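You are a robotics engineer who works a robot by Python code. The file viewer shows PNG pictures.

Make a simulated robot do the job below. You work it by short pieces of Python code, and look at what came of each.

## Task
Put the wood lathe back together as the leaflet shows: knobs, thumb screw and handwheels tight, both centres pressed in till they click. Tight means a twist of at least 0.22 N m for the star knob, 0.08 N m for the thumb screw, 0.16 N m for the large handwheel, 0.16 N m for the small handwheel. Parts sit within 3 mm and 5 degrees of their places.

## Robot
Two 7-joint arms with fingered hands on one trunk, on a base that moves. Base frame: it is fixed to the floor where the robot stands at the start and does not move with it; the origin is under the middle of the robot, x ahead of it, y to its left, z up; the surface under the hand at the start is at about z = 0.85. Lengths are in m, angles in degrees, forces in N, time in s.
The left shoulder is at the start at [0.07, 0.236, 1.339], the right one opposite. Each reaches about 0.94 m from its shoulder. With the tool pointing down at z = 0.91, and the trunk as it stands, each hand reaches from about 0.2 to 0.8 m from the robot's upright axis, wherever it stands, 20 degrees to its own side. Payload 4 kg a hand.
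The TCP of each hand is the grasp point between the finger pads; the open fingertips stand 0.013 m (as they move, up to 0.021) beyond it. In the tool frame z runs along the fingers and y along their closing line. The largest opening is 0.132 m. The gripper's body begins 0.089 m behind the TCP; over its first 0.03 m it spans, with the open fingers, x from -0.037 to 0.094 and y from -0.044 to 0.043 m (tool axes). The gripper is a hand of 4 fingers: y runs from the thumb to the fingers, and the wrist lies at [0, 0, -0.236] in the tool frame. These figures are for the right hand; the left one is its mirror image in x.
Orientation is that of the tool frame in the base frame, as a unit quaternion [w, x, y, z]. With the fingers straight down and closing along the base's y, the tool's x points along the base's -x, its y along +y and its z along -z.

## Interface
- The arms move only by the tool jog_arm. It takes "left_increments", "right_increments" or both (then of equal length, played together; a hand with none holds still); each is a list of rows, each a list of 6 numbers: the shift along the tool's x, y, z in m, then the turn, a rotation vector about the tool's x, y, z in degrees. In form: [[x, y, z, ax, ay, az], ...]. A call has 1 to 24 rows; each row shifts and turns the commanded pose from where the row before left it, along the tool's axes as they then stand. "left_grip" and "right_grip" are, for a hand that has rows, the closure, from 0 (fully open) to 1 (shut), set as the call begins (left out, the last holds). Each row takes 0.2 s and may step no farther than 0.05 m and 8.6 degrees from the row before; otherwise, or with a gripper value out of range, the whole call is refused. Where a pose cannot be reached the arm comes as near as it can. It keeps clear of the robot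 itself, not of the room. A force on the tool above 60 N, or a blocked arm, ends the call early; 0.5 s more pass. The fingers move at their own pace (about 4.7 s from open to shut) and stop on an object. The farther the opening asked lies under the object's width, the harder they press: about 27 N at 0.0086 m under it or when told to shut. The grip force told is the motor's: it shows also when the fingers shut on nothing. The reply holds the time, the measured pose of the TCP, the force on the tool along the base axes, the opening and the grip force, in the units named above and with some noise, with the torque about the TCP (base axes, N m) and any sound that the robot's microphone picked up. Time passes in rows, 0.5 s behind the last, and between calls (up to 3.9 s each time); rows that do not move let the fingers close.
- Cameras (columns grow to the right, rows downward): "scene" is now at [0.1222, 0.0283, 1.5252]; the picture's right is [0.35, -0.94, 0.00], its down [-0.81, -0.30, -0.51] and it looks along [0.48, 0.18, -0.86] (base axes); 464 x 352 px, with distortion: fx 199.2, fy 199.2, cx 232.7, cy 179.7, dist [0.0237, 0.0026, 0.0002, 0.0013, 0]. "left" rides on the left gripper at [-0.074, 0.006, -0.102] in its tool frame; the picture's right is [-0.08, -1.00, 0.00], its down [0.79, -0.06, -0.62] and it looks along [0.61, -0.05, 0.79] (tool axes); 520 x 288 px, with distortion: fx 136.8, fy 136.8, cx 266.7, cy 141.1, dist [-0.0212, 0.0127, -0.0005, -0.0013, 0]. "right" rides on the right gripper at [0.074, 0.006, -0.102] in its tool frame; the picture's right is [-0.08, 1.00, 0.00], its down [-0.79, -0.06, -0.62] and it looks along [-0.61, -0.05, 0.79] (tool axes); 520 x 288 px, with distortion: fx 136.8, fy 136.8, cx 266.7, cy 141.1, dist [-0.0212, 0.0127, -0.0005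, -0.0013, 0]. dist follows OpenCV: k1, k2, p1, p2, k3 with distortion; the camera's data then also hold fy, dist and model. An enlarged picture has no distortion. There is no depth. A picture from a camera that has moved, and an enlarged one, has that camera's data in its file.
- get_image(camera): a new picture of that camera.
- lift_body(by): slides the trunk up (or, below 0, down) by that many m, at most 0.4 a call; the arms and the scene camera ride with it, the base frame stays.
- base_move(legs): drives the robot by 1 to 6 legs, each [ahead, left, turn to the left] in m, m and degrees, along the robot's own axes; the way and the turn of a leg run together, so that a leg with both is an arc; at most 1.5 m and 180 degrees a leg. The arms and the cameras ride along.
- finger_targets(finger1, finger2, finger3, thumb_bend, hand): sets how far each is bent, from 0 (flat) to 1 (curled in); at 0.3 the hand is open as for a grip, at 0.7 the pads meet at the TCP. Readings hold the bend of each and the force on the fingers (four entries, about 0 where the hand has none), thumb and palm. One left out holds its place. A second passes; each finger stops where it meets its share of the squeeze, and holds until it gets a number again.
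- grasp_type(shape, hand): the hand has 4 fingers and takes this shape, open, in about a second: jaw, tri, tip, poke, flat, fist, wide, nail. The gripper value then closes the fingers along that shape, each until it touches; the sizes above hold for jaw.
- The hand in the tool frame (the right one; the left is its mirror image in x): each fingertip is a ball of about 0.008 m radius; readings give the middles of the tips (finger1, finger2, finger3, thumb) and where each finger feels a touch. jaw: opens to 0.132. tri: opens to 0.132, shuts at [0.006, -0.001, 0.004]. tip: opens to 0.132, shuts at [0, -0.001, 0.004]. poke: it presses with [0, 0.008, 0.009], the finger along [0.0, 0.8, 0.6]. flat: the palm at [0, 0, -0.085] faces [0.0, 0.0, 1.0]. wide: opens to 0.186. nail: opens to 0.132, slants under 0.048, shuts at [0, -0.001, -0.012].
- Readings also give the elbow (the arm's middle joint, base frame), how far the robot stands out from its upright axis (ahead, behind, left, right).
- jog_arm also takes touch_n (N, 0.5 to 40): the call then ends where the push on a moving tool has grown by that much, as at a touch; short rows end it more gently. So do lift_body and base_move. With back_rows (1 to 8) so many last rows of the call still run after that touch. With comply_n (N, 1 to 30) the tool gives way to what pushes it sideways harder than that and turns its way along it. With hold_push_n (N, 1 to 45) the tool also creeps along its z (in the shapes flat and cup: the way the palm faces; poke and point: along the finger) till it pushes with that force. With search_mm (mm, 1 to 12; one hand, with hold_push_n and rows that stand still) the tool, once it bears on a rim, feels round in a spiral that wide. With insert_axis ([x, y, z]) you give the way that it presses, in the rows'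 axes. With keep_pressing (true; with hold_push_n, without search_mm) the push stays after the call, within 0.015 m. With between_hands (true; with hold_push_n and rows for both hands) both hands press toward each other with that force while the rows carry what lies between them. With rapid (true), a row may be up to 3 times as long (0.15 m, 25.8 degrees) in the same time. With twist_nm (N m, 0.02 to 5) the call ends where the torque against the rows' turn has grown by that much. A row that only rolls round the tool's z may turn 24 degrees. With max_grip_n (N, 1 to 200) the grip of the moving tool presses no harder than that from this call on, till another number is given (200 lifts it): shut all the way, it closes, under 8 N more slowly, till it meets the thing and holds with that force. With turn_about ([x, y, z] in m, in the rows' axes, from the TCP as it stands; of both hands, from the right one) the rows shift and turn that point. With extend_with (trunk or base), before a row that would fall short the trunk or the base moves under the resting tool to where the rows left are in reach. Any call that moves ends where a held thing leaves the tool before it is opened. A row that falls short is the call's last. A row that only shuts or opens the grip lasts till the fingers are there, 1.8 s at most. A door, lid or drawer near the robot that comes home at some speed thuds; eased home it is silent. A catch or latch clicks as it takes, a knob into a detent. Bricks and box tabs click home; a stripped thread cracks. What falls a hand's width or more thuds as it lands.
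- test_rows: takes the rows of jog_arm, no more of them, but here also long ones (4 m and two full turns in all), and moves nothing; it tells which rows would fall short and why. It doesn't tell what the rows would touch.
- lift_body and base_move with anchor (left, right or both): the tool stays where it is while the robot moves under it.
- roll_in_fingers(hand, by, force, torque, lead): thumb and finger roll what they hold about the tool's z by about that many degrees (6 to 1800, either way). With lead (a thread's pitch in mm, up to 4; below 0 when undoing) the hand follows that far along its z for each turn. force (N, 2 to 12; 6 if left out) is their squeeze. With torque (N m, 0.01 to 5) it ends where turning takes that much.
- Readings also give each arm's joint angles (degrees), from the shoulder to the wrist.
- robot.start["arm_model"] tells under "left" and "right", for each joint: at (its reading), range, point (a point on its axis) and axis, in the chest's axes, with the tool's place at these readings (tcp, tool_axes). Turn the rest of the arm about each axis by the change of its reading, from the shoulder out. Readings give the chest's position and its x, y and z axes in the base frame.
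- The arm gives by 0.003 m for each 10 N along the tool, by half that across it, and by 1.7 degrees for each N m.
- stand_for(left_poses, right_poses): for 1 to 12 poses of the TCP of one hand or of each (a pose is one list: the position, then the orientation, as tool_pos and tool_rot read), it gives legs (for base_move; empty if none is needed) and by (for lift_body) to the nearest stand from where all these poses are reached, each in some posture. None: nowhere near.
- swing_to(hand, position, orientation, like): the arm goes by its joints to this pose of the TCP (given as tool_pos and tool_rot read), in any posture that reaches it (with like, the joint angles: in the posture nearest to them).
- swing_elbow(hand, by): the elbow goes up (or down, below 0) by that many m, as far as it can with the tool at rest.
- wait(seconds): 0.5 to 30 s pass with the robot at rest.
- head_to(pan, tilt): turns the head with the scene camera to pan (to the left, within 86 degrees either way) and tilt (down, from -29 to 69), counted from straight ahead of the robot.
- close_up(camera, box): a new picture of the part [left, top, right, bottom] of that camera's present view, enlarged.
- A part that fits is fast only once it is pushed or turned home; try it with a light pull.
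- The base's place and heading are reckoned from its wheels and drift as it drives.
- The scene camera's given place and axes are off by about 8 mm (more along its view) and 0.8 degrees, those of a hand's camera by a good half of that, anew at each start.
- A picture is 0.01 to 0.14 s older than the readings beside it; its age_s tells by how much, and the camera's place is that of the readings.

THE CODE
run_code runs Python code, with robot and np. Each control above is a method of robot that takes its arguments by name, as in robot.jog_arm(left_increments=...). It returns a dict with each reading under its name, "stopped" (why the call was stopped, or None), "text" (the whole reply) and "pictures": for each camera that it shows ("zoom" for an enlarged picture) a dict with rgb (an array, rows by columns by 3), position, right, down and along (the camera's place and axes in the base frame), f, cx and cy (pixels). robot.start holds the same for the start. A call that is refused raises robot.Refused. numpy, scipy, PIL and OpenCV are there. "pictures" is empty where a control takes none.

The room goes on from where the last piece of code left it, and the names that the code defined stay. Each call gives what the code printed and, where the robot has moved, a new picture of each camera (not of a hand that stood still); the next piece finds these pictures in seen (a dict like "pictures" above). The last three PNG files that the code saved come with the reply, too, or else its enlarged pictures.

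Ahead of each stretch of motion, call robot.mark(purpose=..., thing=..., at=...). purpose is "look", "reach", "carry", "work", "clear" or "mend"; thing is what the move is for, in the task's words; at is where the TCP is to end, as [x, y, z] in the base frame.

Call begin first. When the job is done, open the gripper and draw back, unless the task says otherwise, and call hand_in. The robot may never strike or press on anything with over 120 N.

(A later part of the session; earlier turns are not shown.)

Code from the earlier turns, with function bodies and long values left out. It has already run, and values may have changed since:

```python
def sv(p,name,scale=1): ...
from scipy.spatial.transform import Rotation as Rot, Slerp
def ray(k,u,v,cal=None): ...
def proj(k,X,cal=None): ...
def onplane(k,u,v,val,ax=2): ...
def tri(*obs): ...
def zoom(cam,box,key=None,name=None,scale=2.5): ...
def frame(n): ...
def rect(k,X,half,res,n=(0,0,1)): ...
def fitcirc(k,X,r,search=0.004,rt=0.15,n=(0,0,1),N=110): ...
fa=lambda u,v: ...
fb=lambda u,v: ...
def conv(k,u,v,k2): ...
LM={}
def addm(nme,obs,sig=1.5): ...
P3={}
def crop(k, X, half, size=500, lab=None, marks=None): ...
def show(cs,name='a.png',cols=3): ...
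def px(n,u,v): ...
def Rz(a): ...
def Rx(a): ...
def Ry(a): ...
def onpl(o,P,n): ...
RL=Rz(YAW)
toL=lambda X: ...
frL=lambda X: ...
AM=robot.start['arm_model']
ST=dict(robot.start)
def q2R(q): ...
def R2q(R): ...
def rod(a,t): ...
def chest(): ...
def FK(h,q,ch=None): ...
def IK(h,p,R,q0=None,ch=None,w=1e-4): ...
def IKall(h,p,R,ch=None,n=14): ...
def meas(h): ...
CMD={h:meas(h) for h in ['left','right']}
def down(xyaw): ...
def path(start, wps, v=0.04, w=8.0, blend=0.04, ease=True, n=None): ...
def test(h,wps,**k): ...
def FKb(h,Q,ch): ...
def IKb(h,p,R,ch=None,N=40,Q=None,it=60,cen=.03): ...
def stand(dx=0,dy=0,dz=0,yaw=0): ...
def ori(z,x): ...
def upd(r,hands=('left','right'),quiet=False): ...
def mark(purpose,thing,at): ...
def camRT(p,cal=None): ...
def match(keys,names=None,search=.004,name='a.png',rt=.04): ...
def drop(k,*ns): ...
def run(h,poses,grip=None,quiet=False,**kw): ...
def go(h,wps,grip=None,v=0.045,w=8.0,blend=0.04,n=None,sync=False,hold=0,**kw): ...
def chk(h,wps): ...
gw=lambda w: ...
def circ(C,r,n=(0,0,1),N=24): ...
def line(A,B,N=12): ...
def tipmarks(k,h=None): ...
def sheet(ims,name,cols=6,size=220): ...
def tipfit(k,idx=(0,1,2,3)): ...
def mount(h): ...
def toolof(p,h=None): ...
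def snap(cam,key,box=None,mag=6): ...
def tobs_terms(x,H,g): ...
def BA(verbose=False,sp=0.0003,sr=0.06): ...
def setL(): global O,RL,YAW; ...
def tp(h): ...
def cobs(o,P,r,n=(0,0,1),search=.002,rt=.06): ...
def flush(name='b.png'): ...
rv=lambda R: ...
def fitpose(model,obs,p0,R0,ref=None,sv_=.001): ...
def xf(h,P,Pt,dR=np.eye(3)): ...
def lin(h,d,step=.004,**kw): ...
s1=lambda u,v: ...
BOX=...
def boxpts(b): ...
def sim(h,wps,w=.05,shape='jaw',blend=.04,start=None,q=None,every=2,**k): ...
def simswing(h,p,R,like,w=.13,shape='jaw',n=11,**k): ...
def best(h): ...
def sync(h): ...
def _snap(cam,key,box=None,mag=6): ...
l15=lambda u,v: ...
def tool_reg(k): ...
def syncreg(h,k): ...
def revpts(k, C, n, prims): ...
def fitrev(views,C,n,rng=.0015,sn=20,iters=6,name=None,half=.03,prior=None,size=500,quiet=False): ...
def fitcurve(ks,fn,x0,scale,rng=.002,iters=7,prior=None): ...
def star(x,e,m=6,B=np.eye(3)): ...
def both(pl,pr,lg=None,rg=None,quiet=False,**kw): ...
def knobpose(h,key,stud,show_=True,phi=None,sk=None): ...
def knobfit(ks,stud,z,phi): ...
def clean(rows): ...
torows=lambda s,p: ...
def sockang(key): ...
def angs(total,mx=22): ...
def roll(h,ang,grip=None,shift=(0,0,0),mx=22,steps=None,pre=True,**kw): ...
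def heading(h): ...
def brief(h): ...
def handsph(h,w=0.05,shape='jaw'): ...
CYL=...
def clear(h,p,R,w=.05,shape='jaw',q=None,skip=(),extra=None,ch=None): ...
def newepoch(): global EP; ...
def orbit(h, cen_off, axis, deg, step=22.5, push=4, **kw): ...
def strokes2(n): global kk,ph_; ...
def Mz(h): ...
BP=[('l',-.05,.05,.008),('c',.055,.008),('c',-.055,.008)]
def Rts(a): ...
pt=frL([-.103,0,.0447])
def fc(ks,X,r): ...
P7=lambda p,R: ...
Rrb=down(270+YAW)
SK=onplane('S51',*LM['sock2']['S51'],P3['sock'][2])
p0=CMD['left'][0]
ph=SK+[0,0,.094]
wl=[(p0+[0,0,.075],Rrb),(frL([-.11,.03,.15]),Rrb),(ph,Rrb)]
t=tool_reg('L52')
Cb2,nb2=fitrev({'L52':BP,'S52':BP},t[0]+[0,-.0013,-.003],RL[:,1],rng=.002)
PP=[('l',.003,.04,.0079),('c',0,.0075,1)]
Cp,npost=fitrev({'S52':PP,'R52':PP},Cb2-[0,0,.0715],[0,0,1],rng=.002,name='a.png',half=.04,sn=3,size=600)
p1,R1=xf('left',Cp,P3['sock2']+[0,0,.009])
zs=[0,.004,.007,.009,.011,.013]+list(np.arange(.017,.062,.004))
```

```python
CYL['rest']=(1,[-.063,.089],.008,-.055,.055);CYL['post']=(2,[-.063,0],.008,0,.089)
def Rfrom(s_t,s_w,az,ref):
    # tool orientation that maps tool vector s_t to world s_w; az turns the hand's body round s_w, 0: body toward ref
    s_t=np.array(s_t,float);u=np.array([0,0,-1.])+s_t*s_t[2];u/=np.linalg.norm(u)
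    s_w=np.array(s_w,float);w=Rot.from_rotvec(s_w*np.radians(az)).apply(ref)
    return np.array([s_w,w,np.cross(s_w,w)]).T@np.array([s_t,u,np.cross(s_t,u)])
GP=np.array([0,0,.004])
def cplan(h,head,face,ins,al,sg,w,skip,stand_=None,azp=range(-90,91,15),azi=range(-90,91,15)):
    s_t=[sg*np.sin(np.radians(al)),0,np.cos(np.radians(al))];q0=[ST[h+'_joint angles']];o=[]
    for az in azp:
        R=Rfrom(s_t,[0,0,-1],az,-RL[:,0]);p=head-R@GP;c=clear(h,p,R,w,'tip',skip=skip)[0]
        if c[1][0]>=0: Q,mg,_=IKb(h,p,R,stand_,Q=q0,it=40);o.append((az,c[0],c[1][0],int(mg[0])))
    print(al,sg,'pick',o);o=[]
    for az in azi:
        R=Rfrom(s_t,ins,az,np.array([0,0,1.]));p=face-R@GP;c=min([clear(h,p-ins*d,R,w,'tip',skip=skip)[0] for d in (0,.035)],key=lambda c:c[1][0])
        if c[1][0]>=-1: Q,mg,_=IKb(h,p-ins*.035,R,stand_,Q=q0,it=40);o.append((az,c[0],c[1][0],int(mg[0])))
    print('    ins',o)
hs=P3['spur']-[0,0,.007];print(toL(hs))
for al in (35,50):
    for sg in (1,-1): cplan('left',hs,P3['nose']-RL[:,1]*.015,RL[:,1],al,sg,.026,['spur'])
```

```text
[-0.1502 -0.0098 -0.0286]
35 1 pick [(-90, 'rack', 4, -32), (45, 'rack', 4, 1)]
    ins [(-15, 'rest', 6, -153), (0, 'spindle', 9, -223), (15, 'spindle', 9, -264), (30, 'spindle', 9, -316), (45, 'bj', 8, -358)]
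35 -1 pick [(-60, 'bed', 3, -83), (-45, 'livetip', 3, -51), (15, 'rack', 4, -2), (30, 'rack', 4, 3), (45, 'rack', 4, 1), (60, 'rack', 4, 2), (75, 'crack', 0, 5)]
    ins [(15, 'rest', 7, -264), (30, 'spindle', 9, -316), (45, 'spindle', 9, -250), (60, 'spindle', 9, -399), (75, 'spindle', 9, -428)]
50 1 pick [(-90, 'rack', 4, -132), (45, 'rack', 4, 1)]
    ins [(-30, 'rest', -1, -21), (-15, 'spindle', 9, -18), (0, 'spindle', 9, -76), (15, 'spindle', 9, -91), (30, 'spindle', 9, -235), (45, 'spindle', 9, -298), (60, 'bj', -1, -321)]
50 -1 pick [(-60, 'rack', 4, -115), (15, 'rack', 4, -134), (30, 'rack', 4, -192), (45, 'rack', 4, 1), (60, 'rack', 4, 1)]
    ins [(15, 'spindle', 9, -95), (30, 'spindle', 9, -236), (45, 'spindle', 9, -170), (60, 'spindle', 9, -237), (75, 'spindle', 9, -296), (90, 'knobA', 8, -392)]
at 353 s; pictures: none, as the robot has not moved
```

```python
pts_=P3['thumb']+[0,0,-.006+.004];print(toL(pts_))
for hd in (185,230,275): print(hd,clear('right',pts_,down(hd),.028,'tip',skip=['thumb']))
for hd,a in ((275,-90),(275,-140),(230,-140),(275,-45)):
    print(hd,a,np.degrees(Rot.from_matrix(down(hd).T@Rts(a)).magnitude()).round())
    chk('right',[(pts_,down(hd)),(pts_+[0,0,.08],down(hd)),(frL([-.13,-.1,.06]),Rts(a)),(pt-RL[:,0]*.03,Rts(a))])
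q=sim('right',[(pts_,down(275)),(pts_+[0,0,.08],down(275)),(frL([-.13,-.1,.06]),Rts(90)),(pt-RL[:,0]*.03,Rts(0))],.02,'tip',every=3,skip=['thumb'])
```

```text
[-0.1501 -0.1151 -0.0286]
185 [('live', (-6, 36)), ('livetip', (-6, 38)), ('rack', (0, 64))]
230 [('rack', (0, 64)), ('live', (11, 37)), ('livetip', (19, 38))]
275 [('rack', (1, 34)), ('live', (31, 64)), ('table', (34, 64))]
275 -90 180.0
right hand would fall short: row 3, 4 (row 3: joint 4 at its end (1 is at the shoulder); short by 0.019 m and 130.0 degrees; another posture of the arm reaches the last pose; with extend_with the robot looks for a place from which the rows are in reach)
275 -140 145.0
right hand would fall short: row 3, 4 (row 3: joint 4, 5 at its end (1 is at the shoulder); short by 0.021 m and 122.0 degrees; another posture of the arm reaches the last pose; with extend_with the robot looks for a place from which the rows are in reach)
230 -140 117.0
right hand would fall short: row 3, 4 (row 3: joint 4, 5 at its end (1 is at the shoulder); short by 0.022 m and 102.0 degrees; another posture of the arm reaches the last pose; with extend_with the robot looks for a place from which the rows are in reach)
275 -45 149.0
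right hand would fall short: row 3, 4 (row 3: the arm would meet the robot's body; short by 0.017 m and 94.0 degrees; another posture of the arm reaches the last pose; with extend_with the robot looks for a place from which the rows are in reach)
0 [-0.146 -0.196  0.071] [ 125   41 -122  139  -66   11   -2] 5 [('barrel', (71, 70)), ('ts', (76, 70)), ('quill', (76, 70))]
3 [-0.15 -0.12 -0.01] [ 110   24 -122  133  -61   -1    8] 11 [('rack', (19, 64)), ('live', (35, 64)), ('livetip', (43, 64))]
6 [-0.149 -0.114  0.035] [ 120   21 -120  142  -61   -7   20] 1 [('livetip', (46, 34)), ('live', (52, 34)), ('rest', (58, 70))]
9 [-0.144 -0.11   0.053] [ 128   -6 -125  144  -69  -33   59] -101 [('live', (45, 54)), ('livetip', (47, 54)), ('rack', (52, 54))]
12 [-0.137 -0.104  0.057] [ 113  -23 -132  144  -84  -23  130] -310 [('live', (10, 54)), ('livetip', (16, 54)), ('rack', (21, 24))]
15 [-0.133 -0.094  0.057] [  97  -23 -134  127  -84    8  139] -512 [('livetip', (-9, 55)), ('rack', (-8, 14)), ('live', (-8, 44))]
18 [-0.131 -0.078  0.056] [  84  -23 -142  114  -84   18  119] -596 [('live', (-10, 57)), ('rack', (-9, 45)), ('livetip', (-4, 57))]
21 [-0.131 -0.056  0.053] [  81  -23 -145  110  -84   19   93] -617 [('rack', (-7, 44)), ('live', (-3, 57)), ('livetip', (5, 57))]
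24 [-0.132 -0.029  0.049] [  78  -23 -147  106  -84   17   68] -626 [('livetip', (5, 57)), ('live', (8, 57)), ('rack', (16, 44))]
27 [-0.133 -0.003  0.045] [  74  -23 -147   98  -84   12   43] -636 [('livetip', (13, 57)), ('crack', (19, 81)), ('live', (30, 58))]
28 [-0.133  0.     0.045] [  74  -23 -147   97  -84   12   39] -642 [('crack', (14, 81)), ('livetip', (15, 57)), ('live', (33, 58))]
at 353 s; pictures: scene
```

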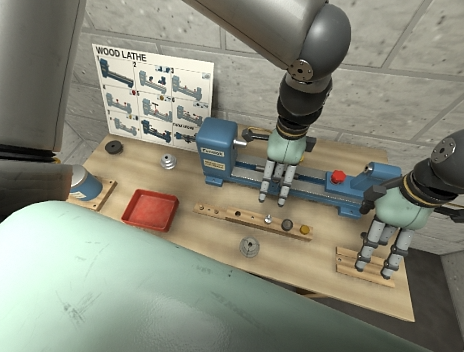

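```python
def simswing(h,p,R,like,w=.03,shape='tip',n=11,q0=None,ch=None,**k):
    q0=np.array(ST[h+'_joint angles']) if q0 is None else q0;Q,mg,_=IKb(h,np.array(p),R,ch,Q=[like],it=40,cen=.02);print('from',np.round(q0),'end',Q[0].round(),mg[0].round())
    for t in np.linspace(0,1,n):
        q=q0+(Q[0]-q0)*t;pp,RR,pts=FK(h,q,ch);print(round(t,1),pp.round(3),'z',RR[:,2].round(2),'elb',pts[3].round(2),'wr',pts[5].round(2),clear(h,pp,RR,w,shape,q,ch=ch,**k)[:2])
    return Q[0]
for s in [(.033,.2,-.07),(-.08,.2,-.07)]:
    ch=stand(*s);q0=IKb('right',frL([-.15,-.14,.13]),down(275),ch,Q=[ST['right_joint angles']])[0][0]
    simswing('right',frL([-.14,-.1,.13]),Rts(-90),[-10,10,-65,123,56,7,-20],q0=q0,ch=ch,skip=['thumb','spur'])
```

```text
from [ 134.   32. -117.  138.  -61.   23.    8.] end [-32.  25. -63. 144.  55.   3. -28.] -44.0
0.0 [0.388 0.068 1.056] z [ 0.  0. -1.] elb [ 0.33 -0.2   1.47] wr [0.39 0.07 1.29] [('rest', (97, 64)), ('barrel', (122, 70))]
0.1 [0.309 0.154 1.012] z [-0.26  0.23 -0.94] elb [ 0.38 -0.19  1.4 ] wr [0.37 0.1  1.23] [('rest', (81, 70)), ('livetip', (84, 64))]
0.2 [0.225 0.232 1.015] z [-0.51  0.45 -0.74] elb [ 0.41 -0.19  1.32] wr [0.34 0.13 1.19] [('crack', (115, 64)), ('livetip', (134, 11))]
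0.3 [0.158 0.296 1.062] z [-0.66  0.63 -0.42] elb [ 0.42 -0.18  1.23] wr [0.31 0.15 1.16] [('crack', (148, 11)), ('rest', (154, 10))]
0.4 [0.13  0.34  1.134] z [-0.66  0.75 -0.04] elb [ 0.4  -0.18  1.15] wr [0.29 0.16 1.14] [('barrel', (148, 76)), ('rest', (155, 81))]
0.5 [0.149 0.36  1.208] z [-0.49  0.81  0.32] elb [ 0.35 -0.17  1.07] wr [0.26 0.17 1.13] [('barrel', (154, 89)), ('rest', (156, 81))]
0.6 [0.208 0.356 1.257] z [-0.17  0.8   0.58] elb [ 0.29 -0.17  1.01] wr [0.25 0.17 1.12] [('table', (96, 89)), ('livetip', (157, 81))]
0.7 [0.288 0.327 1.262] z [0.22 0.71 0.67] elb [ 0.21 -0.17  0.96] wr [0.24 0.16 1.1 ] [('table', (68, 89)), ('livetip', (167, 81))]
0.8 [0.362 0.275 1.217] z [0.6  0.56 0.57] elb [ 0.12 -0.16  0.95] wr [0.22 0.14 1.08] [('table', (114, 89)), ('head', (144, 70))]
0.9 [0.402 0.205 1.129] z [0.88 0.36 0.31] elb [ 0.03 -0.16  0.95] wr [0.19 0.12 1.06] [('rest', (79, 69)), ('post', (82, 69))]
1.0 [0.388 0.122 1.022] z [ 0.99  0.12 -0.04] elb [-0.06 -0.16  0.98] wr [0.15 0.1  1.03] [('livetip', (53, 69)), ('live', (64, 70))]
from [ 130.   27. -123.  116.  -63.   26.  -10.] end [-15.  19. -50. 140.  51. -17. -20.] 4.0
0.0 [0.388 0.068 1.056] z [ 0.  0. -1.] elb [ 0.25 -0.17  1.46] wr [0.39 0.07 1.29] [('rest', (97, 64)), ('barrel', (122, 70))]
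0.1 [0.329 0.173 0.998] z [-0.15  0.25 -0.96] elb [ 0.29 -0.16  1.4 ] wr [0.36 0.12 1.22] [('rest', (63, 70)), ('post', (69, 70))]
0.2 [0.253 0.273 0.984] z [-0.31  0.5  -0.81] elb [ 0.31 -0.16  1.32] wr [0.33 0.16 1.18] [('crack', (92, 64)), ('livetip', (108, 11))]
0.3 [0.184 0.355 1.017] z [-0.43  0.72 -0.55] elb [ 0.32 -0.15  1.24] wr [0.29 0.19 1.15] [('crack', (113, 11)), ('table', (143, 11))]
0.4 [0.145 0.412 1.083] z [-0.44  0.87 -0.22] elb [ 0.3  -0.15  1.17] wr [0.25 0.21 1.14] [('crack', (164, 11)), ('table', (168, 11))]
0.5 [0.149 0.436 1.162] z [-0.31  0.94  0.12] elb [ 0.27 -0.14  1.09] wr [0.22 0.21 1.13] [('table', (183, 89)), ('livetip', (191, 80))]
0.6 [0.195 0.425 1.226] z [-0.06  0.92  0.39] elb [ 0.22 -0.14  1.03] wr [0.21 0.21 1.13] [('table', (124, 89)), ('livetip', (187, 80))]
0.7 [0.268 0.38  1.251] z [0.28 0.8  0.53] elb [ 0.16 -0.13  0.98] wr [0.2  0.19 1.13] [('table', (106, 89)), ('crack', (181, 81))]
0.8 [0.343 0.307 1.227] z [0.63 0.61 0.49] elb [ 0.09 -0.13  0.95] wr [0.2  0.16 1.11] [('table', (142, 89)), ('head', (155, 70))]
0.9 [0.392 0.213 1.156] z [0.88 0.36 0.3 ] elb [ 0.01 -0.13  0.93] wr [0.18 0.13 1.09] [('rest', (103, 70)), ('post', (106, 70))]
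1.0 [0.394 0.109 1.056] z [ 1.    0.09 -0.  ] elb [-0.08 -0.12  0.94] wr [0.16 0.09 1.06] [('rest', (71, 64)), ('livetip', (81, 70))]
at 353 s; pictures: none, as the robot has not moved
```

```python
Rside=Rot.from_rotvec(RL[:,0]*np.pi/2).as_matrix()@down(275);print(Rside.round(2))
Rfw=Rz(-90)@Rside;print(rv(Rts(0).T@Rfw))
for mid,end in [([-.12,-.2,.17],[-.12,-.2,.12]),([-.05,-.1,.2],[-.05,-.15,.2]),([-.15,-.1,.06],[-.135,-.05,.05]),([-.13,-.35,.1],[-.1,-.35,.05]),([-.13,-.2,.08],[-.13,-.3,.02])]:
    print(mid,end);chk('right',[(frL(mid),Rside),(frL(end),Rfw),(pt-RL[:,0]*.03,Rts(-20))])
q=sim('right',[(frL([-.12,-.2,.12]),Rside),(frL([-.12,-.2,.06]),Rfw),(pt-RL[:,0]*.03,Rts(-20))],.02,'tip',every=3,skip=['thumb'])
```

```text
[[-0.01 -1.   -0.09]
 [-0.   -0.09  1.  ]
 [-1.    0.01 -0.  ]]
[   0.        0.     -179.7047]
[-0.12, -0.2, 0.17] [-0.12, -0.2, 0.12]
right hand would fall short: row 2, 3 (row 2: joint 4 at its end (1 is at the shoulder); short by 0.02 m and 38.0 degrees; another posture of the arm reaches the last pose; with extend_with the robot looks for a place from which the rows are in reach)
[-0.05, -0.1, 0.2] [-0.05, -0.15, 0.2]
right hand would fall short: row 2, 3 (row 2: joint 3, 4 at its end (1 is at the shoulder); short by 0.024 m and 44.0 degrees; another posture of the arm reaches the last pose; with extend_with the robot looks for a place from which the rows are in reach)
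[-0.15, -0.1, 0.06] [-0.135, -0.05, 0.05]
every row is in reach
[-0.13, -0.35, 0.1] [-0.1, -0.35, 0.05]
every row is in reach
[-0.13, -0.2, 0.08] [-0.13, -0.3, 0.02]
every row is in reach
0 [-0.144 -0.209  0.09 ] [ 127   49 -121  139  -67   15   -8] 4 [('barrel', (69, 70)), ('ts', (76, 70)), ('quill', (77, 70))]
3 [-0.138 -0.207  0.098] [ 118   72 -115  135  -61   22  -27] 9 [('barrel', (64, 70)), ('ts', (71, 70)), ('quill', (72, 70))]
6 [-0.131 -0.204  0.106] [ 102   83 -108  127  -48   36  -41] 17 [('barrel', (56, 70)), ('ts', (63, 70)), ('quill', (65, 70))]
9 [-0.126 -0.202  0.11 ] [  83   84 -106  117  -24   54  -44] 26 [('barrel', (46, 70)), ('ts', (53, 70)), ('quill', (58, 70))]
12 [-0.122 -0.201  0.107] [  63   85 -102  116    6   56  -34] 28 [('barrel', (48, 70)), ('ts', (54, 70)), ('quill', (62, 70))]
15 [-0.12  -0.2    0.097] [  48   91 -104  128   27   33  -37] 15 [('barrel', (71, 70)), ('ts', (76, 70)), ('table', (77, 11))]
18 [-0.12  -0.199  0.081] [  31   84 -106  137   52   12  -51] 6 [('table', (61, 11)), ('livetip', (78, 14)), ('barrel', (79, 64))]
21 [-0.121 -0.191  0.068] [ -3  62 -82 141  71   0 -79] 3 [('livetip', (45, 14)), ('table', (48, 11)), ('live', (59, 14))]
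24 [-0.122 -0.176  0.06 ] [-28  42 -55 139  59   2 -78] 4 [('table', (43, 11)), ('rack', (47, 11)), ('livetip', (55, 17))]
27 [-0.123 -0.152  0.056] [-32  35 -52 138  54   4 -58] 5 [('rest', (45, 24)), ('rack', (54, 11)), ('live', (55, 11))]
30 [-0.125 -0.122  0.054] [-32  29 -54 136  52   5 -39] 7 [('rack', (40, 70)), ('rest', (49, 24)), ('livetip', (61, 68))]
33 [-0.127 -0.092  0.052] [-32  24 -56 134  51   7 -19] 9 [('livetip', (18, 69)), ('live', (21, 70)), ('rack', (32, 70))]
36 [-0.129 -0.063  0.049] [-31  19 -59 131  51   8   2] 12 [('livetip', (9, 69)), ('live', (17, 70)), ('spur', (24, 70))]
39 [-0.131 -0.033  0.047] [-31  14 -61 128  51  10  23] 15 [('spur', (18, 70)), ('rack', (41, 70)), ('bj', (41, 64))]
42 [-0.133 -0.003  0.045] [-31  10 -63 124  51  12  45] 19 [('crack', (39, 0)), ('spur', (41, 67)), ('sock', (43, 64))]
43 [-0.133  0.     0.045] [-31  10 -63 124  51  12  47] 19 [('crack', (39, 0)), ('livetip', (41, 58)), ('spur', (43, 67))]
at 353 s; pictures: scene
```

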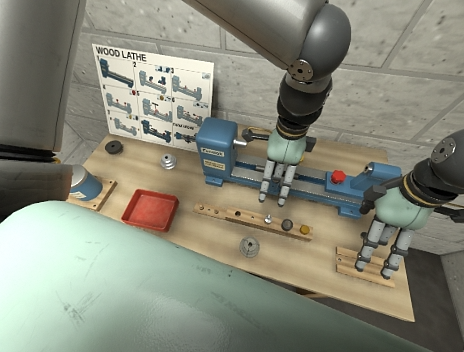

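```python
import inspect,time
from PIL import Image
a=robot.get_image(camera='scene')['pictures']['scene']['rgb']
Image.fromarray(a).resize((1392,1056),Image.LANCZOS).save('a.png')
```

```text
at 353 s; pictures: a.png
```

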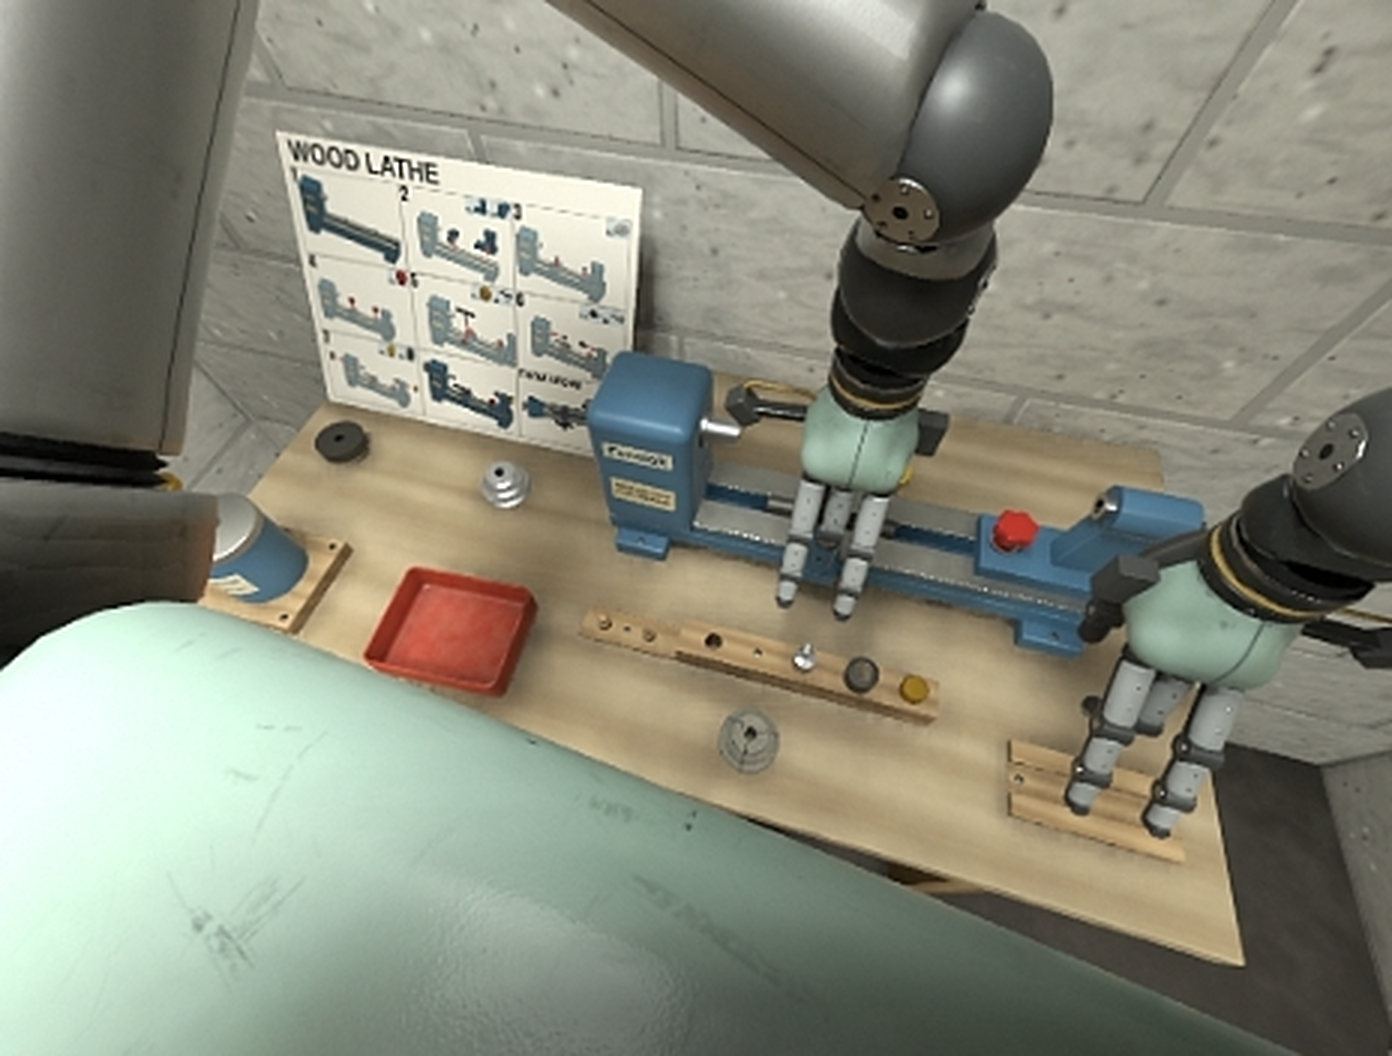

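```python
ims=[]
for b in ([128,86,176,126],[166,90,214,130],[98,110,146,150],[132,112,180,152]):
    r=robot.close_up(camera='scene',box=b);ims.append(r['pictures']['zoom']['rgb']);print(ims[-1].shape)
ims=[np.array(Image.fromarray(i).resize((760,633),Image.LANCZOS)) for i in ims]
Image.fromarray(np.vstack([np.hstack(ims[:2]),np.hstack(ims[2:])])).save('a.png')
```

```text
(354, 464, 3)
(354, 464, 3)
(354, 464, 3)
(354, 464, 3)
at 353 s; pictures: a.png
```

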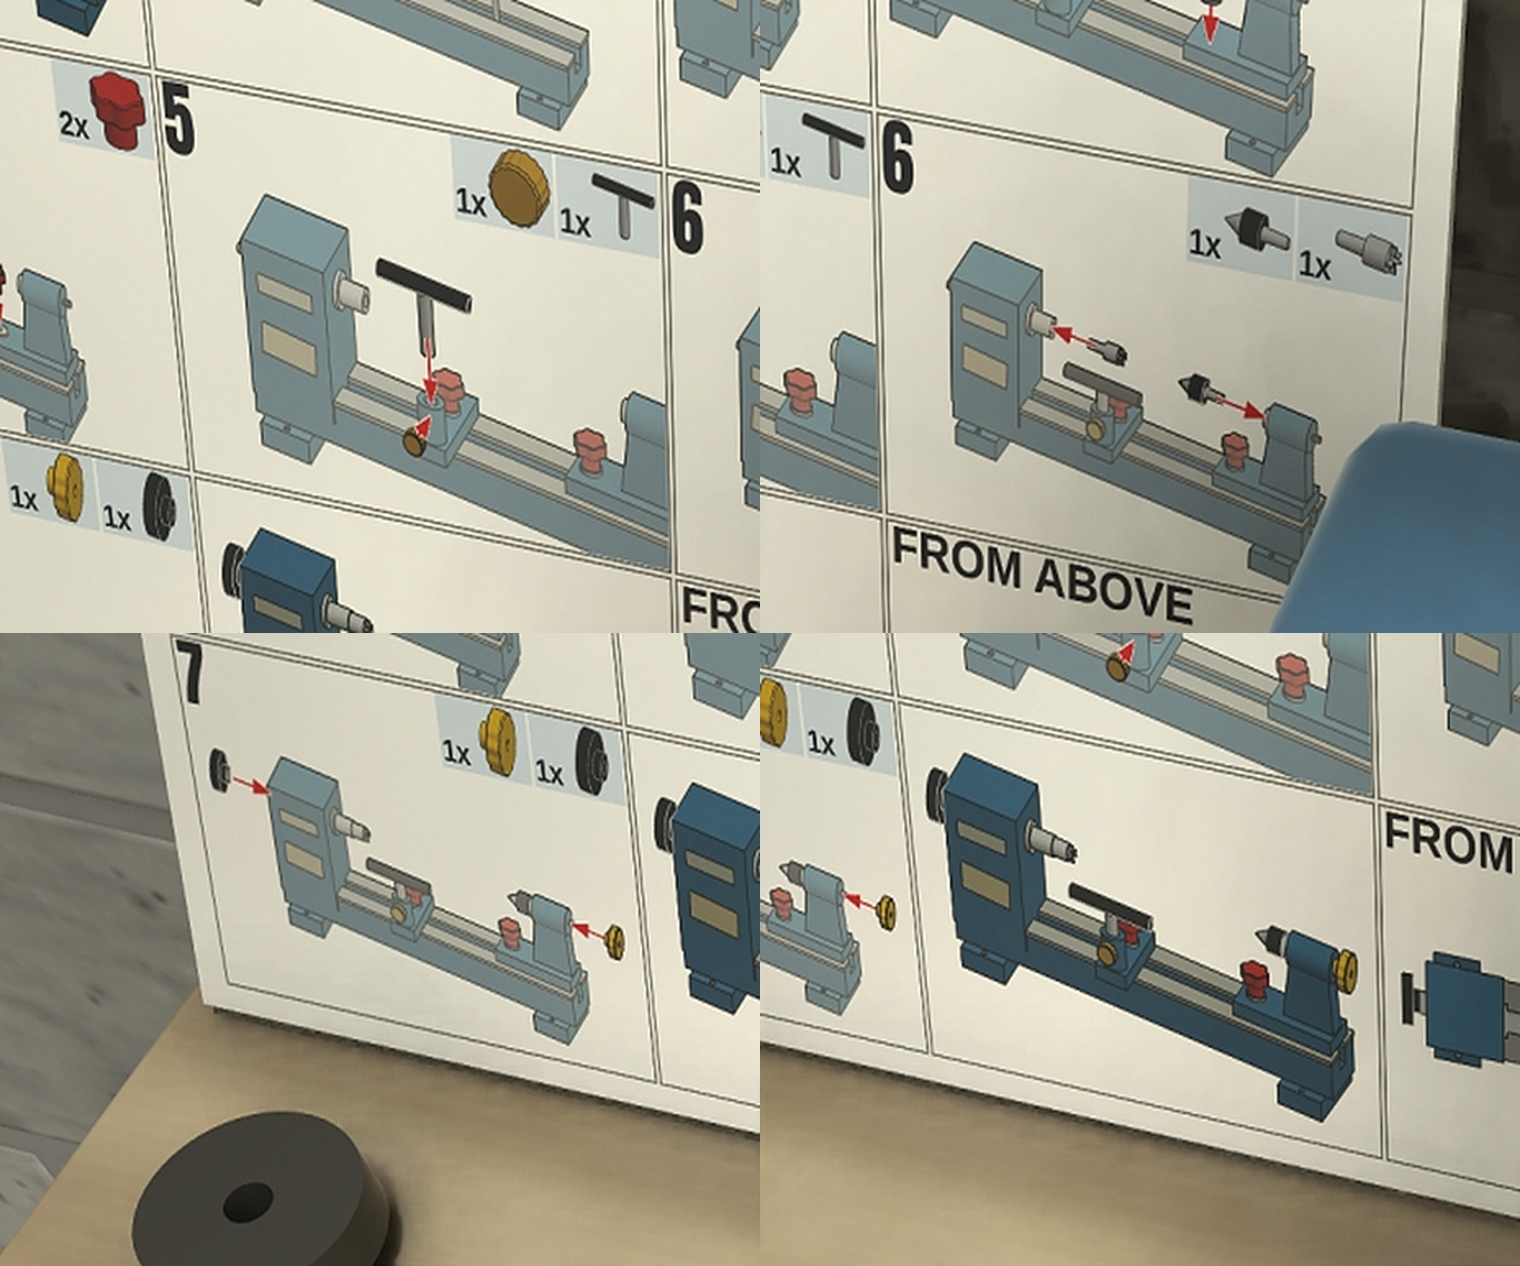

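```python
print(AM['left']['range'].T)
hs=P3['spur']-[0,0,.007];hl=P3['live']-[0,0,.008]
ey=RL[:,1];ex=RL[:,0];ez=np.array([0,0,1.])
fs=P3['nose']-ey*.0135;fl=P3['quill2']+ey*.0125
print('LEFT spur, present stand')
for al in (25,35,50,70,90):
    for sg in (-1,1): cplan('left',hs,fs,ey,al,sg,.03,('spur','thumb'),azp=range(-180,180,15))
```

```text
[[ -66.  -23. -147.    2.  -84. -115. -172.]
 [ 170.  147.  147.  144.   84.  115.  172.]]
LEFT spur, present stand
25 -1 pick [(-60, 'bed', 0, -87), (-45, 'rack', 4, -44), (15, 'rack', 4, 8), (30, 'rack', 4, 6), (45, 'rack', 4, 5), (60, 'rack', 4, 5), (75, 'crack', 1, 7)]
    ins [(15, 'rest', 5, -328), (30, 'spindle', 9, -362), (45, 'spindle', 9, -313), (60, 'spindle', 9, -437), (75, 'knobA', 4, -496)]
25 1 pick [(-120, 'rest', 2, 9), (-105, 'bj', 4, 6), (-90, 'rack', 5, 3), (-75, 'crack', 1, 2), (45, 'rack', 4, 5)]
    ins [(-15, 'rest', 0, -271), (0, 'spindle', 9, -298), (15, 'spindle', 9, -329), (30, 'spindle', 9, -362), (45, 'spindle', 9, -384)]
35 -1 pick [(-60, 'bed', 3, -83), (-45, 'livetip', 3, -51), (15, 'rack', 4, -2), (30, 'rack', 4, 3), (45, 'rack', 4, 1), (60, 'rack', 4, 2), (75, 'crack', 0, 5)]
    ins [(15, 'rest', 7, -263), (30, 'spindle', 9, -315), (45, 'spindle', 9, -249), (60, 'spindle', 9, -398), (75, 'spindle', 9, -428)]
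35 1 pick [(-120, 'bj', 0, 0), (-105, 'bj', 3, -19), (-90, 'rack', 5, -32), (45, 'rack', 4, 1)]
    ins [(-15, 'rest', 6, -150), (0, 'spindle', 9, -222), (15, 'spindle', 9, -263), (30, 'spindle', 9, -316), (45, 'spindle', 9, -358)]
50 -1 pick [(-60, 'rack', 4, -115), (15, 'rack', 4, -134), (30, 'rack', 4, -192), (45, 'rack', 4, 1), (60, 'rack', 4, 1)]
    ins [(15, 'spindle', 9, -89), (30, 'spindle', 9, -235), (45, 'spindle', 9, -169), (60, 'spindle', 9, -235), (75, 'spindle', 9, -299), (90, 'knobA', 8, -392)]
50 1 pick [(-105, 'rack', 5, -127), (-90, 'rack', 5, -132), (45, 'rack', 4, 1)]
    ins [(-15, 'spindle', 9, -17), (0, 'spindle', 9, -74), (15, 'spindle', 9, -86), (30, 'spindle', 9, -235), (45, 'spindle', 9, -298), (60, 'bj', -1, -321)]
70 -1 pick []
    ins [(0, 'rest', 1, 16), (15, 'spindle', 9, 10), (30, 'spindle', 9, -91), (45, 'spindle', 9, -201), (60, 'spindle', 9, -105), (75, 'wall', 4, -254)]
70 1 pick [(-105, 'rack', 4, -321)]
    ins [(-30, 'rest', 2, 12), (-15, 'spindle', 9, 11), (0, 'spindle', 9, 1), (15, 'spindle', 9, 7), (30, 'spindle', 9, -88), (45, 'spindle', 9, -208), (60, 'bj', 2, -255)]
90 -1 pick []
    ins [(0, 'rest', 4, 23), (15, 'spindle', 9, 21), (30, 'spindle', 9, 11), (45, 'spindle', 9, -73), (60, 'spindle', 9, 0)]
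90 1 pick []
    ins [(-90, 'spindle', 9, -436), (-30, 'rest', 4, 14), (-15, 'spindle', 9, 8), (0, 'spindle', 9, 2), (15, 'spindle', 9, 0), (30, 'spindle', 9, -40), (45, 'spindle', 9, -105), (60, 'bj', 5, 0)]
at 353 s; pictures: none, as the robot has not moved
```

```python
print(chest())
def cplan2(h,head,face,ins,al,sg,w,skip,ch,azp=range(-180,180,15),azi=range(-120,121,15)):
    s_t=[sg*np.sin(np.radians(al)),0,np.cos(np.radians(al))];o=[]
    def ik(p,R):
        Q,mg,pts=IKb(h,p,R,ch,N=24,it=50);up=Q[:,2]<-60
        return tuple(int(mg[m].max()) if m.any() and mg[m].max()>-1 else '-' for m in (up,~up))
    for az in azp:
        R=Rfrom(s_t,[0,0,-1],az,-RL[:,0]);p=head-R@GP;c=clear(h,p,R,w,'tip',skip=skip)[0]
        if c[1][0]>=0: o.append((az,c[1][0],ik(p,R)))
    print(al,sg,'pick',o);o=[]
    for az in azi:
        R=Rfrom(s_t,ins,az,np.array([0,0,1.]));p=face-R@GP;c=min([clear(h,p-ins*d,R,w,'tip',skip=skip)[0] for d in (0,.035)],key=lambda c:c[1][0])
        if c[1][0]>=-1: o.append((az,c[1][0],ik(p-ins*.035,R)))
    print('    ins',o)
t=time.time()
ch=chest()
print('RIGHT spur, present stand')
for al in (20,35,50):
    for sg in (-1,1): cplan2('right',hs,fs,ey,al,sg,.03,('spur','thumb'),ch)
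print('RIGHT live')
for al in (20,35,50,70):
    for sg in (-1,1): cplan2('right',hl,fl,-ey,al,sg,.04,('spur','thumb','live','livetip'),ch)
print(time.time()-t)
```

```text
(array([0.0357, 0.1997, 1.27  ]), array([[ 1.    ,  0.0018,  0.0032],
       [-0.0018,  1.    , -0.0009],
       [-0.0032,  0.0009,  1.    ]]))
RIGHT spur, present stand
20 -1 pick [(-45, 4, (7, 5)), (15, 3, (10, '-')), (30, 4, (8, '-')), (45, 4, (6, '-')), (60, 4, (5, '-')), (75, 1, (5, '-'))]
    ins [(15, 3, (44, 31)), (30, 9, (49, '-')), (45, 9, (50, '-')), (60, 3, (51, '-')), (75, 0, (51, '-'))]
20 1 pick [(-120, 4, (22, '-')), (-105, 5, (19, '-')), (-90, 5, (14, '-')), (-75, 2, (11, '-')), (45, 4, (0, '-'))]
    ins [(0, 9, (23, 25)), (15, 9, (18, '-')), (30, 9, (11, 12)), (45, 8, (22, 4))]
35 -1 pick [(-60, 3, (4, 4)), (-45, 3, (1, 1)), (15, 4, ('-', '-')), (30, 4, ('-', '-')), (45, 4, ('-', '-')), (60, 4, ('-', '-')), (75, 0, ('-', '-'))]
    ins [(15, 7, (44, '-')), (30, 9, (46, '-')), (45, 9, (45, '-')), (60, 9, (44, '-')), (75, 9, (37, '-'))]
35 1 pick [(-120, 0, (27, '-')), (-105, 3, (21, '-')), (-90, 5, (14, '-')), (45, 4, ('-', '-'))]
    ins [(-15, 6, (25, '-')), (0, 9, (18, '-')), (15, 9, (13, '-')), (30, 9, (12, '-')), (45, 9, (21, '-'))]
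50 -1 pick [(-60, 4, (4, 4)), (15, 4, (5, '-')), (30, 4, ('-', '-')), (45, 4, ('-', '-')), (60, 4, ('-', '-'))]
    ins [(15, 9, (41, '-')), (30, 9, (36, '-')), (45, 9, (35, '-')), (60, 9, (27, '-')), (75, 9, (18, '-')), (90, 8, (8, '-'))]
50 1 pick [(-105, 5, (26, '-')), (-90, 5, (17, 17)), (45, 4, ('-', '-'))]
    ins [(-15, 9, (15, '-')), (0, 9, (11, '-')), (15, 9, (9, '-')), (30, 9, (12, '-')), (45, 9, (16, '-')), (60, -1, (20, '-'))]
RIGHT live
20 -1 pick [(-45, 3, (3, 3)), (-30, 1, (2, 2)), (-15, 3, (3, 2)), (0, 1, (5, 1)), (15, 3, (7, '-')), (30, 3, (11, '-')), (45, 3, (13, '-')), (60, 5, (12, '-')), (75, 7, (12, '-')), (90, 7, (13, '-')), (105, 7, (15, '-')), (120, 3, (18, '-'))]
    ins [(-45, 5, ('-', '-')), (-30, 10, ('-', '-')), (-15, 7, ('-', '-')), (0, 7, ('-', '-')), (15, 11, ('-', '-')), (30, 7, ('-', '-')), (45, 0, ('-', '-'))]
20 1 pick [(-150, 1, (27, '-')), (-135, 3, (23, '-')), (-120, 5, (19, '-')), (-105, 7, (15, '-')), (-90, 7, (12, '-')), (-75, 7, (8, '-')), (-60, 5, (5, '-')), (-45, 3, (3, 3)), (-30, 3, (2, 2)), (-15, 3, (3, 2))]
    ins [(-75, -1, ('-', '-')), (-60, 10, ('-', '-')), (-45, 13, ('-', '-')), (-30, 13, ('-', '-')), (-15, 13, ('-', '-')), (0, 13, ('-', '-')), (15, 13, ('-', '-')), (30, 7, ('-', '-')), (45, 0, ('-', '-'))]
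35 -1 pick [(-60, 2, ('-', 2)), (-45, 3, ('-', '-')), (-15, 1, ('-', '-')), (15, 3, ('-', '-')), (30, 3, ('-', '-')), (45, 3, ('-', '-')), (60, 5, ('-', '-')), (75, 7, ('-', '-')), (90, 7, (0, '-')), (105, 7, (2, '-'))]
    ins [(-45, 8, ('-', '-')), (-30, 12, ('-', '-')), (-15, 12, ('-', '-')), (0, 12, ('-', '-')), (15, 12, ('-', '-')), (30, 12, ('-', '-')), (45, 5, ('-', '-'))]
35 1 pick [(-135, 3, (30, '-')), (-120, 5, (25, '-')), (-105, 7, (19, '-')), (-90, 7, (13, 0)), (-75, 7, (7, '-')), (-60, 5, (2, '-')), (-45, 3, ('-', '-')), (-30, 2, ('-', '-')), (-15, 3, ('-', '-'))]
    ins [(-75, 5, ('-', '-')), (-60, 12, ('-', '-')), (-45, 13, ('-', '-')), (-30, 13, ('-', '-')), (-15, 13, ('-', '-')), (0, 13, ('-', '-')), (15, 13, ('-', '-')), (30, 13, ('-', '-')), (45, 5, ('-', '-'))]
50 -1 pick [(-150, 3, (26, '-')), (-60, 5, (3, 4)), (-45, 3, ('-', '-')), (15, 3, ('-', 9)), (30, 3, ('-', 0)), (45, 3, ('-', '-')), (60, 5, ('-', '-')), (75, 7, ('-', '-')), (90, 7, ('-', '-')), (105, 3, ('-', '-'))]
    ins [(-45, 13, ('-', '-')), (-30, 13, ('-', '-')), (-15, 13, (0, '-')), (0, 13, (3, '-')), (15, 13, (1, '-')), (30, 13, (6, '-')), (45, 13, (1, '-')), (60, 11, ('-', '-')), (75, 6, ('-', 2))]
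50 1 pick [(-105, 7, (26, '-')), (-90, 7, (17, 17)), (-75, 7, (9, 10)), (-60, 5, (3, 4)), (-45, 3, ('-', '-'))]
    ins [(-90, -1, ('-', '-')), (-75, 8, ('-', '-')), (-60, 11, ('-', '-')), (-45, 13, ('-', '-')), (-30, 13, ('-', '-')), (-15, 13, (0, '-')), (0, 13, (6, '-')), (15, 13, (8, '-')), (30, 13, (7, '-')), (45, 13, (1, '-'))]
70 -1 pick [(-60, 4, (12, 12)), (15, 2, ('-', 18)), (30, 3, ('-', 9)), (45, 3, ('-', '-')), (60, 5, ('-', '-')), (75, 6, ('-', '-')), (90, 1, ('-', '-'))]
    ins [(-60, 1, ('-', '-')), (-45, 13, ('-', '-')), (-30, 13, ('-', '-')), (-15, 13, (9, '-')), (0, 13, (4, '-')), (15, 13, ('-', '-')), (30, 13, (12, '-')), (45, 13, (10, '-')), (60, 11, (2, 0)), (75, 9, ('-', 9))]
70 1 pick []
    ins [(-75, 4, ('-', '-')), (-60, 11, ('-', '-')), (-45, 12, ('-', '-')), (-30, 13, ('-', '-')), (-15, 13, (8, '-')), (0, 13, (15, '-')), (15, 13, (16, '-')), (30, 13, (16, '-')), (45, 13, (10, '-')), (60, 1, (2, 1))]
4.474900722503662
at 353 s; pictures: none, as the robot has not moved
```

```python
def cplan3(h,head,face,ins,al,sg,w,skip,chp,chi,azp=range(-180,180,15),azi=range(-120,121,15)):
    s_t=[sg*np.sin(np.radians(al)),0,np.cos(np.radians(al))];o=[]
    def ik(p,R,ch):
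        Q,mg,pts=IKb(h,p,R,ch,N=24,it=50)
        return (int(mg[0]),round(float(pts[0][3][2]),2),clear(h,p,R,w,'tip',Q[0],skip=skip,ch=ch)[0][1][0]) if mg[0]>-1 else None
    for az in azp:
        R=Rfrom(s_t,[0,0,-1],az,-RL[:,0]);p=head-R@GP;c=clear(h,p,R,w,'tip',skip=skip)[0]
        if c[1][0]>=0 and ik(p,R,chp): o.append((az,c[1][0],ik(p,R,chp)))
    print(al,sg,'pick',o);o=[]
    for az in azi:
        R=Rfrom(s_t,ins,az,np.array([0,0,1.]));p=face-R@GP;c=min([clear(h,p-ins*d,R,w,'tip',skip=skip)[0] for d in (0,.035)],key=lambda c:c[1][0])
        if c[1][0]>=-1 and ik(p-ins*.035,R,chi): o.append((az,c[1][0],ik(p-ins*.035,R,chi)))
    print('    ins',o)
ch2=(ch[0]+[0,-.13,0],ch[1])
print('LEFT live, present')
for al in (20,30,40,50):
    for sg in (-1,1): cplan3('left',hl,fl,-ey,al,sg,.04,('thumb','live','livetip'),ch,ch)
print('LEFT spur, ins at y .07')
for al in (35,50):
    for sg in (-1,1): cplan3('left',hs,fs,ey,al,sg,.03,('spur',),ch,ch2)
for sk in [(),('spur',),('live','livetip')]:
    print(sk,[(a,min(clear('right',pt-ex*d,Rts(a),.032,'tip',skip=('thumb','sock','post')+sk)[0][1][0] for d in (0,.012))) for a in range(-190,130,10)])
for a in (5,-30,-70,-110,-145):
    Q,mg,pts=IKb('right',pt,Rts(a));print(a,Q[0].round(),mg[0].round(),pts[0][3].round(2))
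```

```text
LEFT live, present
20 -1 pick [(-30, 1, (2, 1.35, 1)), (-15, 3, (4, 1.36, 3)), (30, 2, (16, 1.35, 2)), (45, 3, (15, 1.34, 3)), (60, 5, (15, 1.31, 5)), (75, 7, (16, 1.29, 7)), (90, 7, (19, 1.25, 7)), (105, 7, (22, 1.25, 7)), (120, 3, (26, 1.28, 3))]
    ins [(-45, 5, (26, 1.25, -7)), (-30, 12, (15, 1.28, 7)), (-15, 12, (16, 1.06, -11)), (0, 12, (25, 1.02, -22)), (15, 12, (29, 1.16, 13)), (30, 7, (33, 1.0, -20)), (45, 0, (31, 0.96, -29))]
20 1 pick [(-150, 1, (14, 1.34, 1)), (-135, 3, (9, 1.35, 3)), (-120, 5, (5, 1.35, 5)), (-105, 7, (2, 1.35, 7)), (-90, 7, (1, 1.35, 7)), (-75, 7, (0, 1.36, 7)), (-60, 5, (0, 1.36, 5)), (-45, 3, (0, 1.36, 3)), (-30, 3, (1, 1.36, 3)), (-15, 3, (3, 1.37, 3))]
    ins [(-75, -1, (50, 1.13, -29)), (-60, 3, (51, 1.14, -10)), (-45, 9, (52, 1.15, 6)), (-30, 13, (47, 1.13, 16)), (-15, 11, (43, 1.1, 8)), (0, 7, (39, 1.08, -1)), (15, 7, (35, 1.05, -10)), (30, 7, (33, 0.99, -21)), (45, 0, (31, 0.97, -28))]
30 -1 pick [(-135, 0, (1, 1.33, 0)), (45, 3, (10, 1.31, 3)), (60, 5, (10, 1.25, 5)), (75, 7, (12, 1.18, 7)), (90, 7, (16, 1.17, 7)), (105, 7, (21, 1.18, 7))]
    ins [(-45, 7, (26, 1.27, 7)), (-30, 12, (17, 1.3, 26)), (-15, 12, (11, 1.09, 17)), (0, 12, (17, 1.12, 35)), (15, 12, (23, 1.16, 24)), (30, 12, (27, 1.19, 12)), (45, 1, (26, 0.96, 1))]
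30 1 pick [(-135, 3, (1, 1.33, 3))]
    ins [(-75, 3, (44, 1.18, -6)), (-60, 12, (46, 1.2, 13)), (-45, 13, (48, 1.21, 18)), (-30, 13, (50, 1.21, 25)), (-15, 13, (44, 1.18, 24)), (0, 13, (38, 1.14, 22)), (15, 13, (33, 1.09, 20)), (30, 12, (29, 1.02, 7)), (45, 1, (26, 0.97, 1))]
40 -1 pick [(45, 0, (7, 1.28, 0)), (60, 5, (7, 1.1, 5)), (75, 7, (10, 1.07, 7)), (90, 7, (15, 1.09, 7)), (105, 7, (21, 1.13, 7))]
    ins [(-45, 10, (27, 1.29, 10)), (-30, 12, (19, 1.34, 26)), (-15, 12, (11, 1.37, 33)), (0, 12, (11, 1.14, 41)), (15, 12, (17, 1.15, 33)), (30, 12, (26, 1.18, 24)), (45, 10, (23, 0.96, 10))]
40 1 pick []
    ins [(-75, 7, (36, 1.2, 8)), (-60, 12, (39, 1.22, 13)), (-45, 13, (42, 1.23, 18)), (-30, 13, (44, 1.24, 25)), (-15, 13, (42, 1.24, 33)), (0, 13, (39, 1.22, 35)), (15, 13, (32, 1.16, 32)), (30, 13, (27, 1.07, 24)), (45, 10, (23, 0.97, 10))]
50 -1 pick [(60, 5, (6, 0.94, 5)), (75, 7, (10, 0.98, 7)), (90, 5, (15, 1.03, 5)), (105, 3, (23, 1.08, -3))]
    ins [(-45, 13, (25, 1.31, 13)), (-30, 13, (20, 1.36, 26)), (-15, 13, (13, 1.39, 33)), (0, 13, (9, 1.42, 41)), (15, 13, (7, 1.18, 33)), (30, 13, (14, 1.16, 25)), (45, 13, (22, 1.13, 18)), (60, 11, (20, 0.95, -2)), (75, 6, (23, 1.05, 6))]
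50 1 pick []
    ins [(-90, -1, (20, 1.17, -2)), (-75, 8, (28, 1.21, 8)), (-60, 11, (30, 1.26, 13)), (-45, 13, (34, 1.28, 18)), (-30, 13, (38, 1.28, 25)), (-15, 13, (39, 1.29, 33)), (0, 13, (41, 1.33, 41)), (15, 13, (33, 1.27, 33)), (30, 13, (27, 1.2, 26)), (45, 13, (23, 1.07, 13))]
LEFT spur, ins at y .07
35 -1 pick [(15, 4, (5, 0.94, 4)), (30, 4, (3, 1.35, 4)), (45, 4, (1, 1.28, 4)), (60, 4, (2, 1.14, 4)), (75, 0, (5, 1.12, 0))]
    ins []
35 1 pick [(-120, 0, (0, 1.34, 0)), (45, 4, (1, 1.28, 4))]
    ins [(-15, 6, (0, 1.42, 6))]
50 -1 pick [(15, 4, (7, 0.98, 4)), (30, 4, (2, 0.95, 4)), (45, 4, (1, 1.06, 4)), (60, 4, (2, 0.96, 4))]
    ins [(15, 9, (0, 1.43, 9))]
50 1 pick [(45, 4, (1, 1.05, 4))]
    ins [(-15, 9, (6, 1.47, 11)), (15, 9, (0, 1.43, 25))]
() [(-190, -7), (-180, -9), (-170, -7), (-160, -3), (-150, 4), (-140, 12), (-130, 10), (-120, 2), (-110, -3), (-100, -6), (-90, -6), (-80, -1), (-70, 8), (-60, 11), (-50, 12), (-40, 13), (-30, 15), (-20, 18), (-10, 21), (0, 14), (10, 2), (20, -10), (30, -10), (40, -10), (50, -9), (60, -10), (70, -10), (80, -10), (90, -10), (100, -10), (110, -10), (120, -10)]
('spur',) [(-190, -7), (-180, -9), (-170, -7), (-160, -3), (-150, 4), (-140, 12), (-130, 12), (-120, 11), (-110, 11), (-100, 11), (-90, 11), (-80, 11), (-70, 11), (-60, 11), (-50, 12), (-40, 13), (-30, 15), (-20, 18), (-10, 21), (0, 14), (10, 2), (20, -10), (30, -10), (40, -10), (50, -9), (60, -10), (70, -10), (80, -10), (90, -10), (100, -10), (110, -10), (120, -10)]
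('live', 'livetip') [(-190, -7), (-180, -9), (-170, -7), (-160, -3), (-150, 4), (-140, 13), (-130, 10), (-120, 2), (-110, -3), (-100, -6), (-90, -6), (-80, -1), (-70, 8), (-60, 11), (-50, 12), (-40, 13), (-30, 15), (-20, 18), (-10, 21), (0, 25), (10, 22), (20, 18), (30, 7), (40, -4), (50, -9), (60, -10), (70, -10), (80, -10), (90, -10), (100, -10), (110, -10), (120, -10)]
5 [-25.   9. -63. 122.  52.   8.  74.] 22.0 [-0.03 -0.06  0.95]
-30 [-20.  11. -68. 122.  59.   6.  40.] 22.0 [-0.01 -0.07  0.94]
-70 [-19.  11. -69. 122.  60.   6.   0.] 22.0 [-0.   -0.08  0.94]
-110 [-22.  10. -66. 122.  57.   7. -40.] 22.0 [-0.02 -0.07  0.94]
-145 [-24.   9. -64. 122.  55.   7. -76.] 22.0 [-0.03 -0.07  0.95]
at 353 s; pictures: none, as the robot has not moved
```

```python
snap('scene','S54',[150,100,420,290]);snap('right','R54')
match(['S54','R54'],['scrA','scrB','scrC','scrD','scrE','crack','pulley','nose','quill2','live','spur','thumb'],name='a.png')
s_l=[-np.sin(np.radians(30)),0,np.cos(np.radians(30))]
Rlp=Rfrom(s_l,[0,0,-1],90,-ex);plp=hl-Rlp@GP
print((RL.T@Rlp).round(2),toL(plp))
W1=[(frL([-.063,0,.13]),down(275)),(frL([-.145,-.035,.135]),Rfrom([-np.sin(.2),0,np.cos(.2)],[0,0,-1],90,-ex)),(plp+[0,0,.045],Rlp),(plp,Rlp)]
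q1=sim('left',W1,.04,'tip',skip=('live','livetip'),every=1)
```

```text
[[ 0.   -1.    0.  ]
 [-0.87 -0.   -0.5 ]
 [ 0.5   0.   -0.87]] [-0.1501 -0.0628 -0.0256]
0 [-0.063  0.     0.113] [ 126   12 -116  115  -59   25   17] 25 [('rest', (18, 34)), ('post', (20, 34)), ('sock', (43, 64))]
1 [-0.085 -0.009  0.13 ] [ 128   14 -113  119  -57   25   21] 24 [('rest', (21, 64)), ('post', (28, 64)), ('sock', (59, 64))]
2 [-0.124 -0.027  0.131] [ 127   16 -109  126  -53   20   28] 17 [('rest', (32, 64)), ('post', (42, 64)), ('sock', (65, 64))]
3 [-0.144 -0.04   0.111] [ 123   19 -109  131  -50   11   31] 12 [('rest', (37, 64)), ('post', (50, 65)), ('sock', (61, 64))]
4 [-0.148 -0.05   0.071] [ 114   21 -111  133  -47   -1   26] 10 [('rest', (21, 70)), ('post', (34, 70)), ('sock', (46, 68))]
5 [-0.15  -0.06   0.025] [ 103   25 -113  133  -42  -12   16] 11 [('rest', (21, 70)), ('sock', (24, 70)), ('post', (31, 70))]
6 [-0.15  -0.063 -0.013] [  94   26 -113  130  -40  -18    9] 14 [('bj', (16, 70)), ('rack', (18, 64)), ('sock', (24, 70))]
7 [-0.15  -0.063 -0.026] [  90   27 -112  129  -42  -19    6] 15 [('rack', (7, 34)), ('bj', (14, 70)), ('sock', (24, 70))]
at 353 s; pictures: a.png
```

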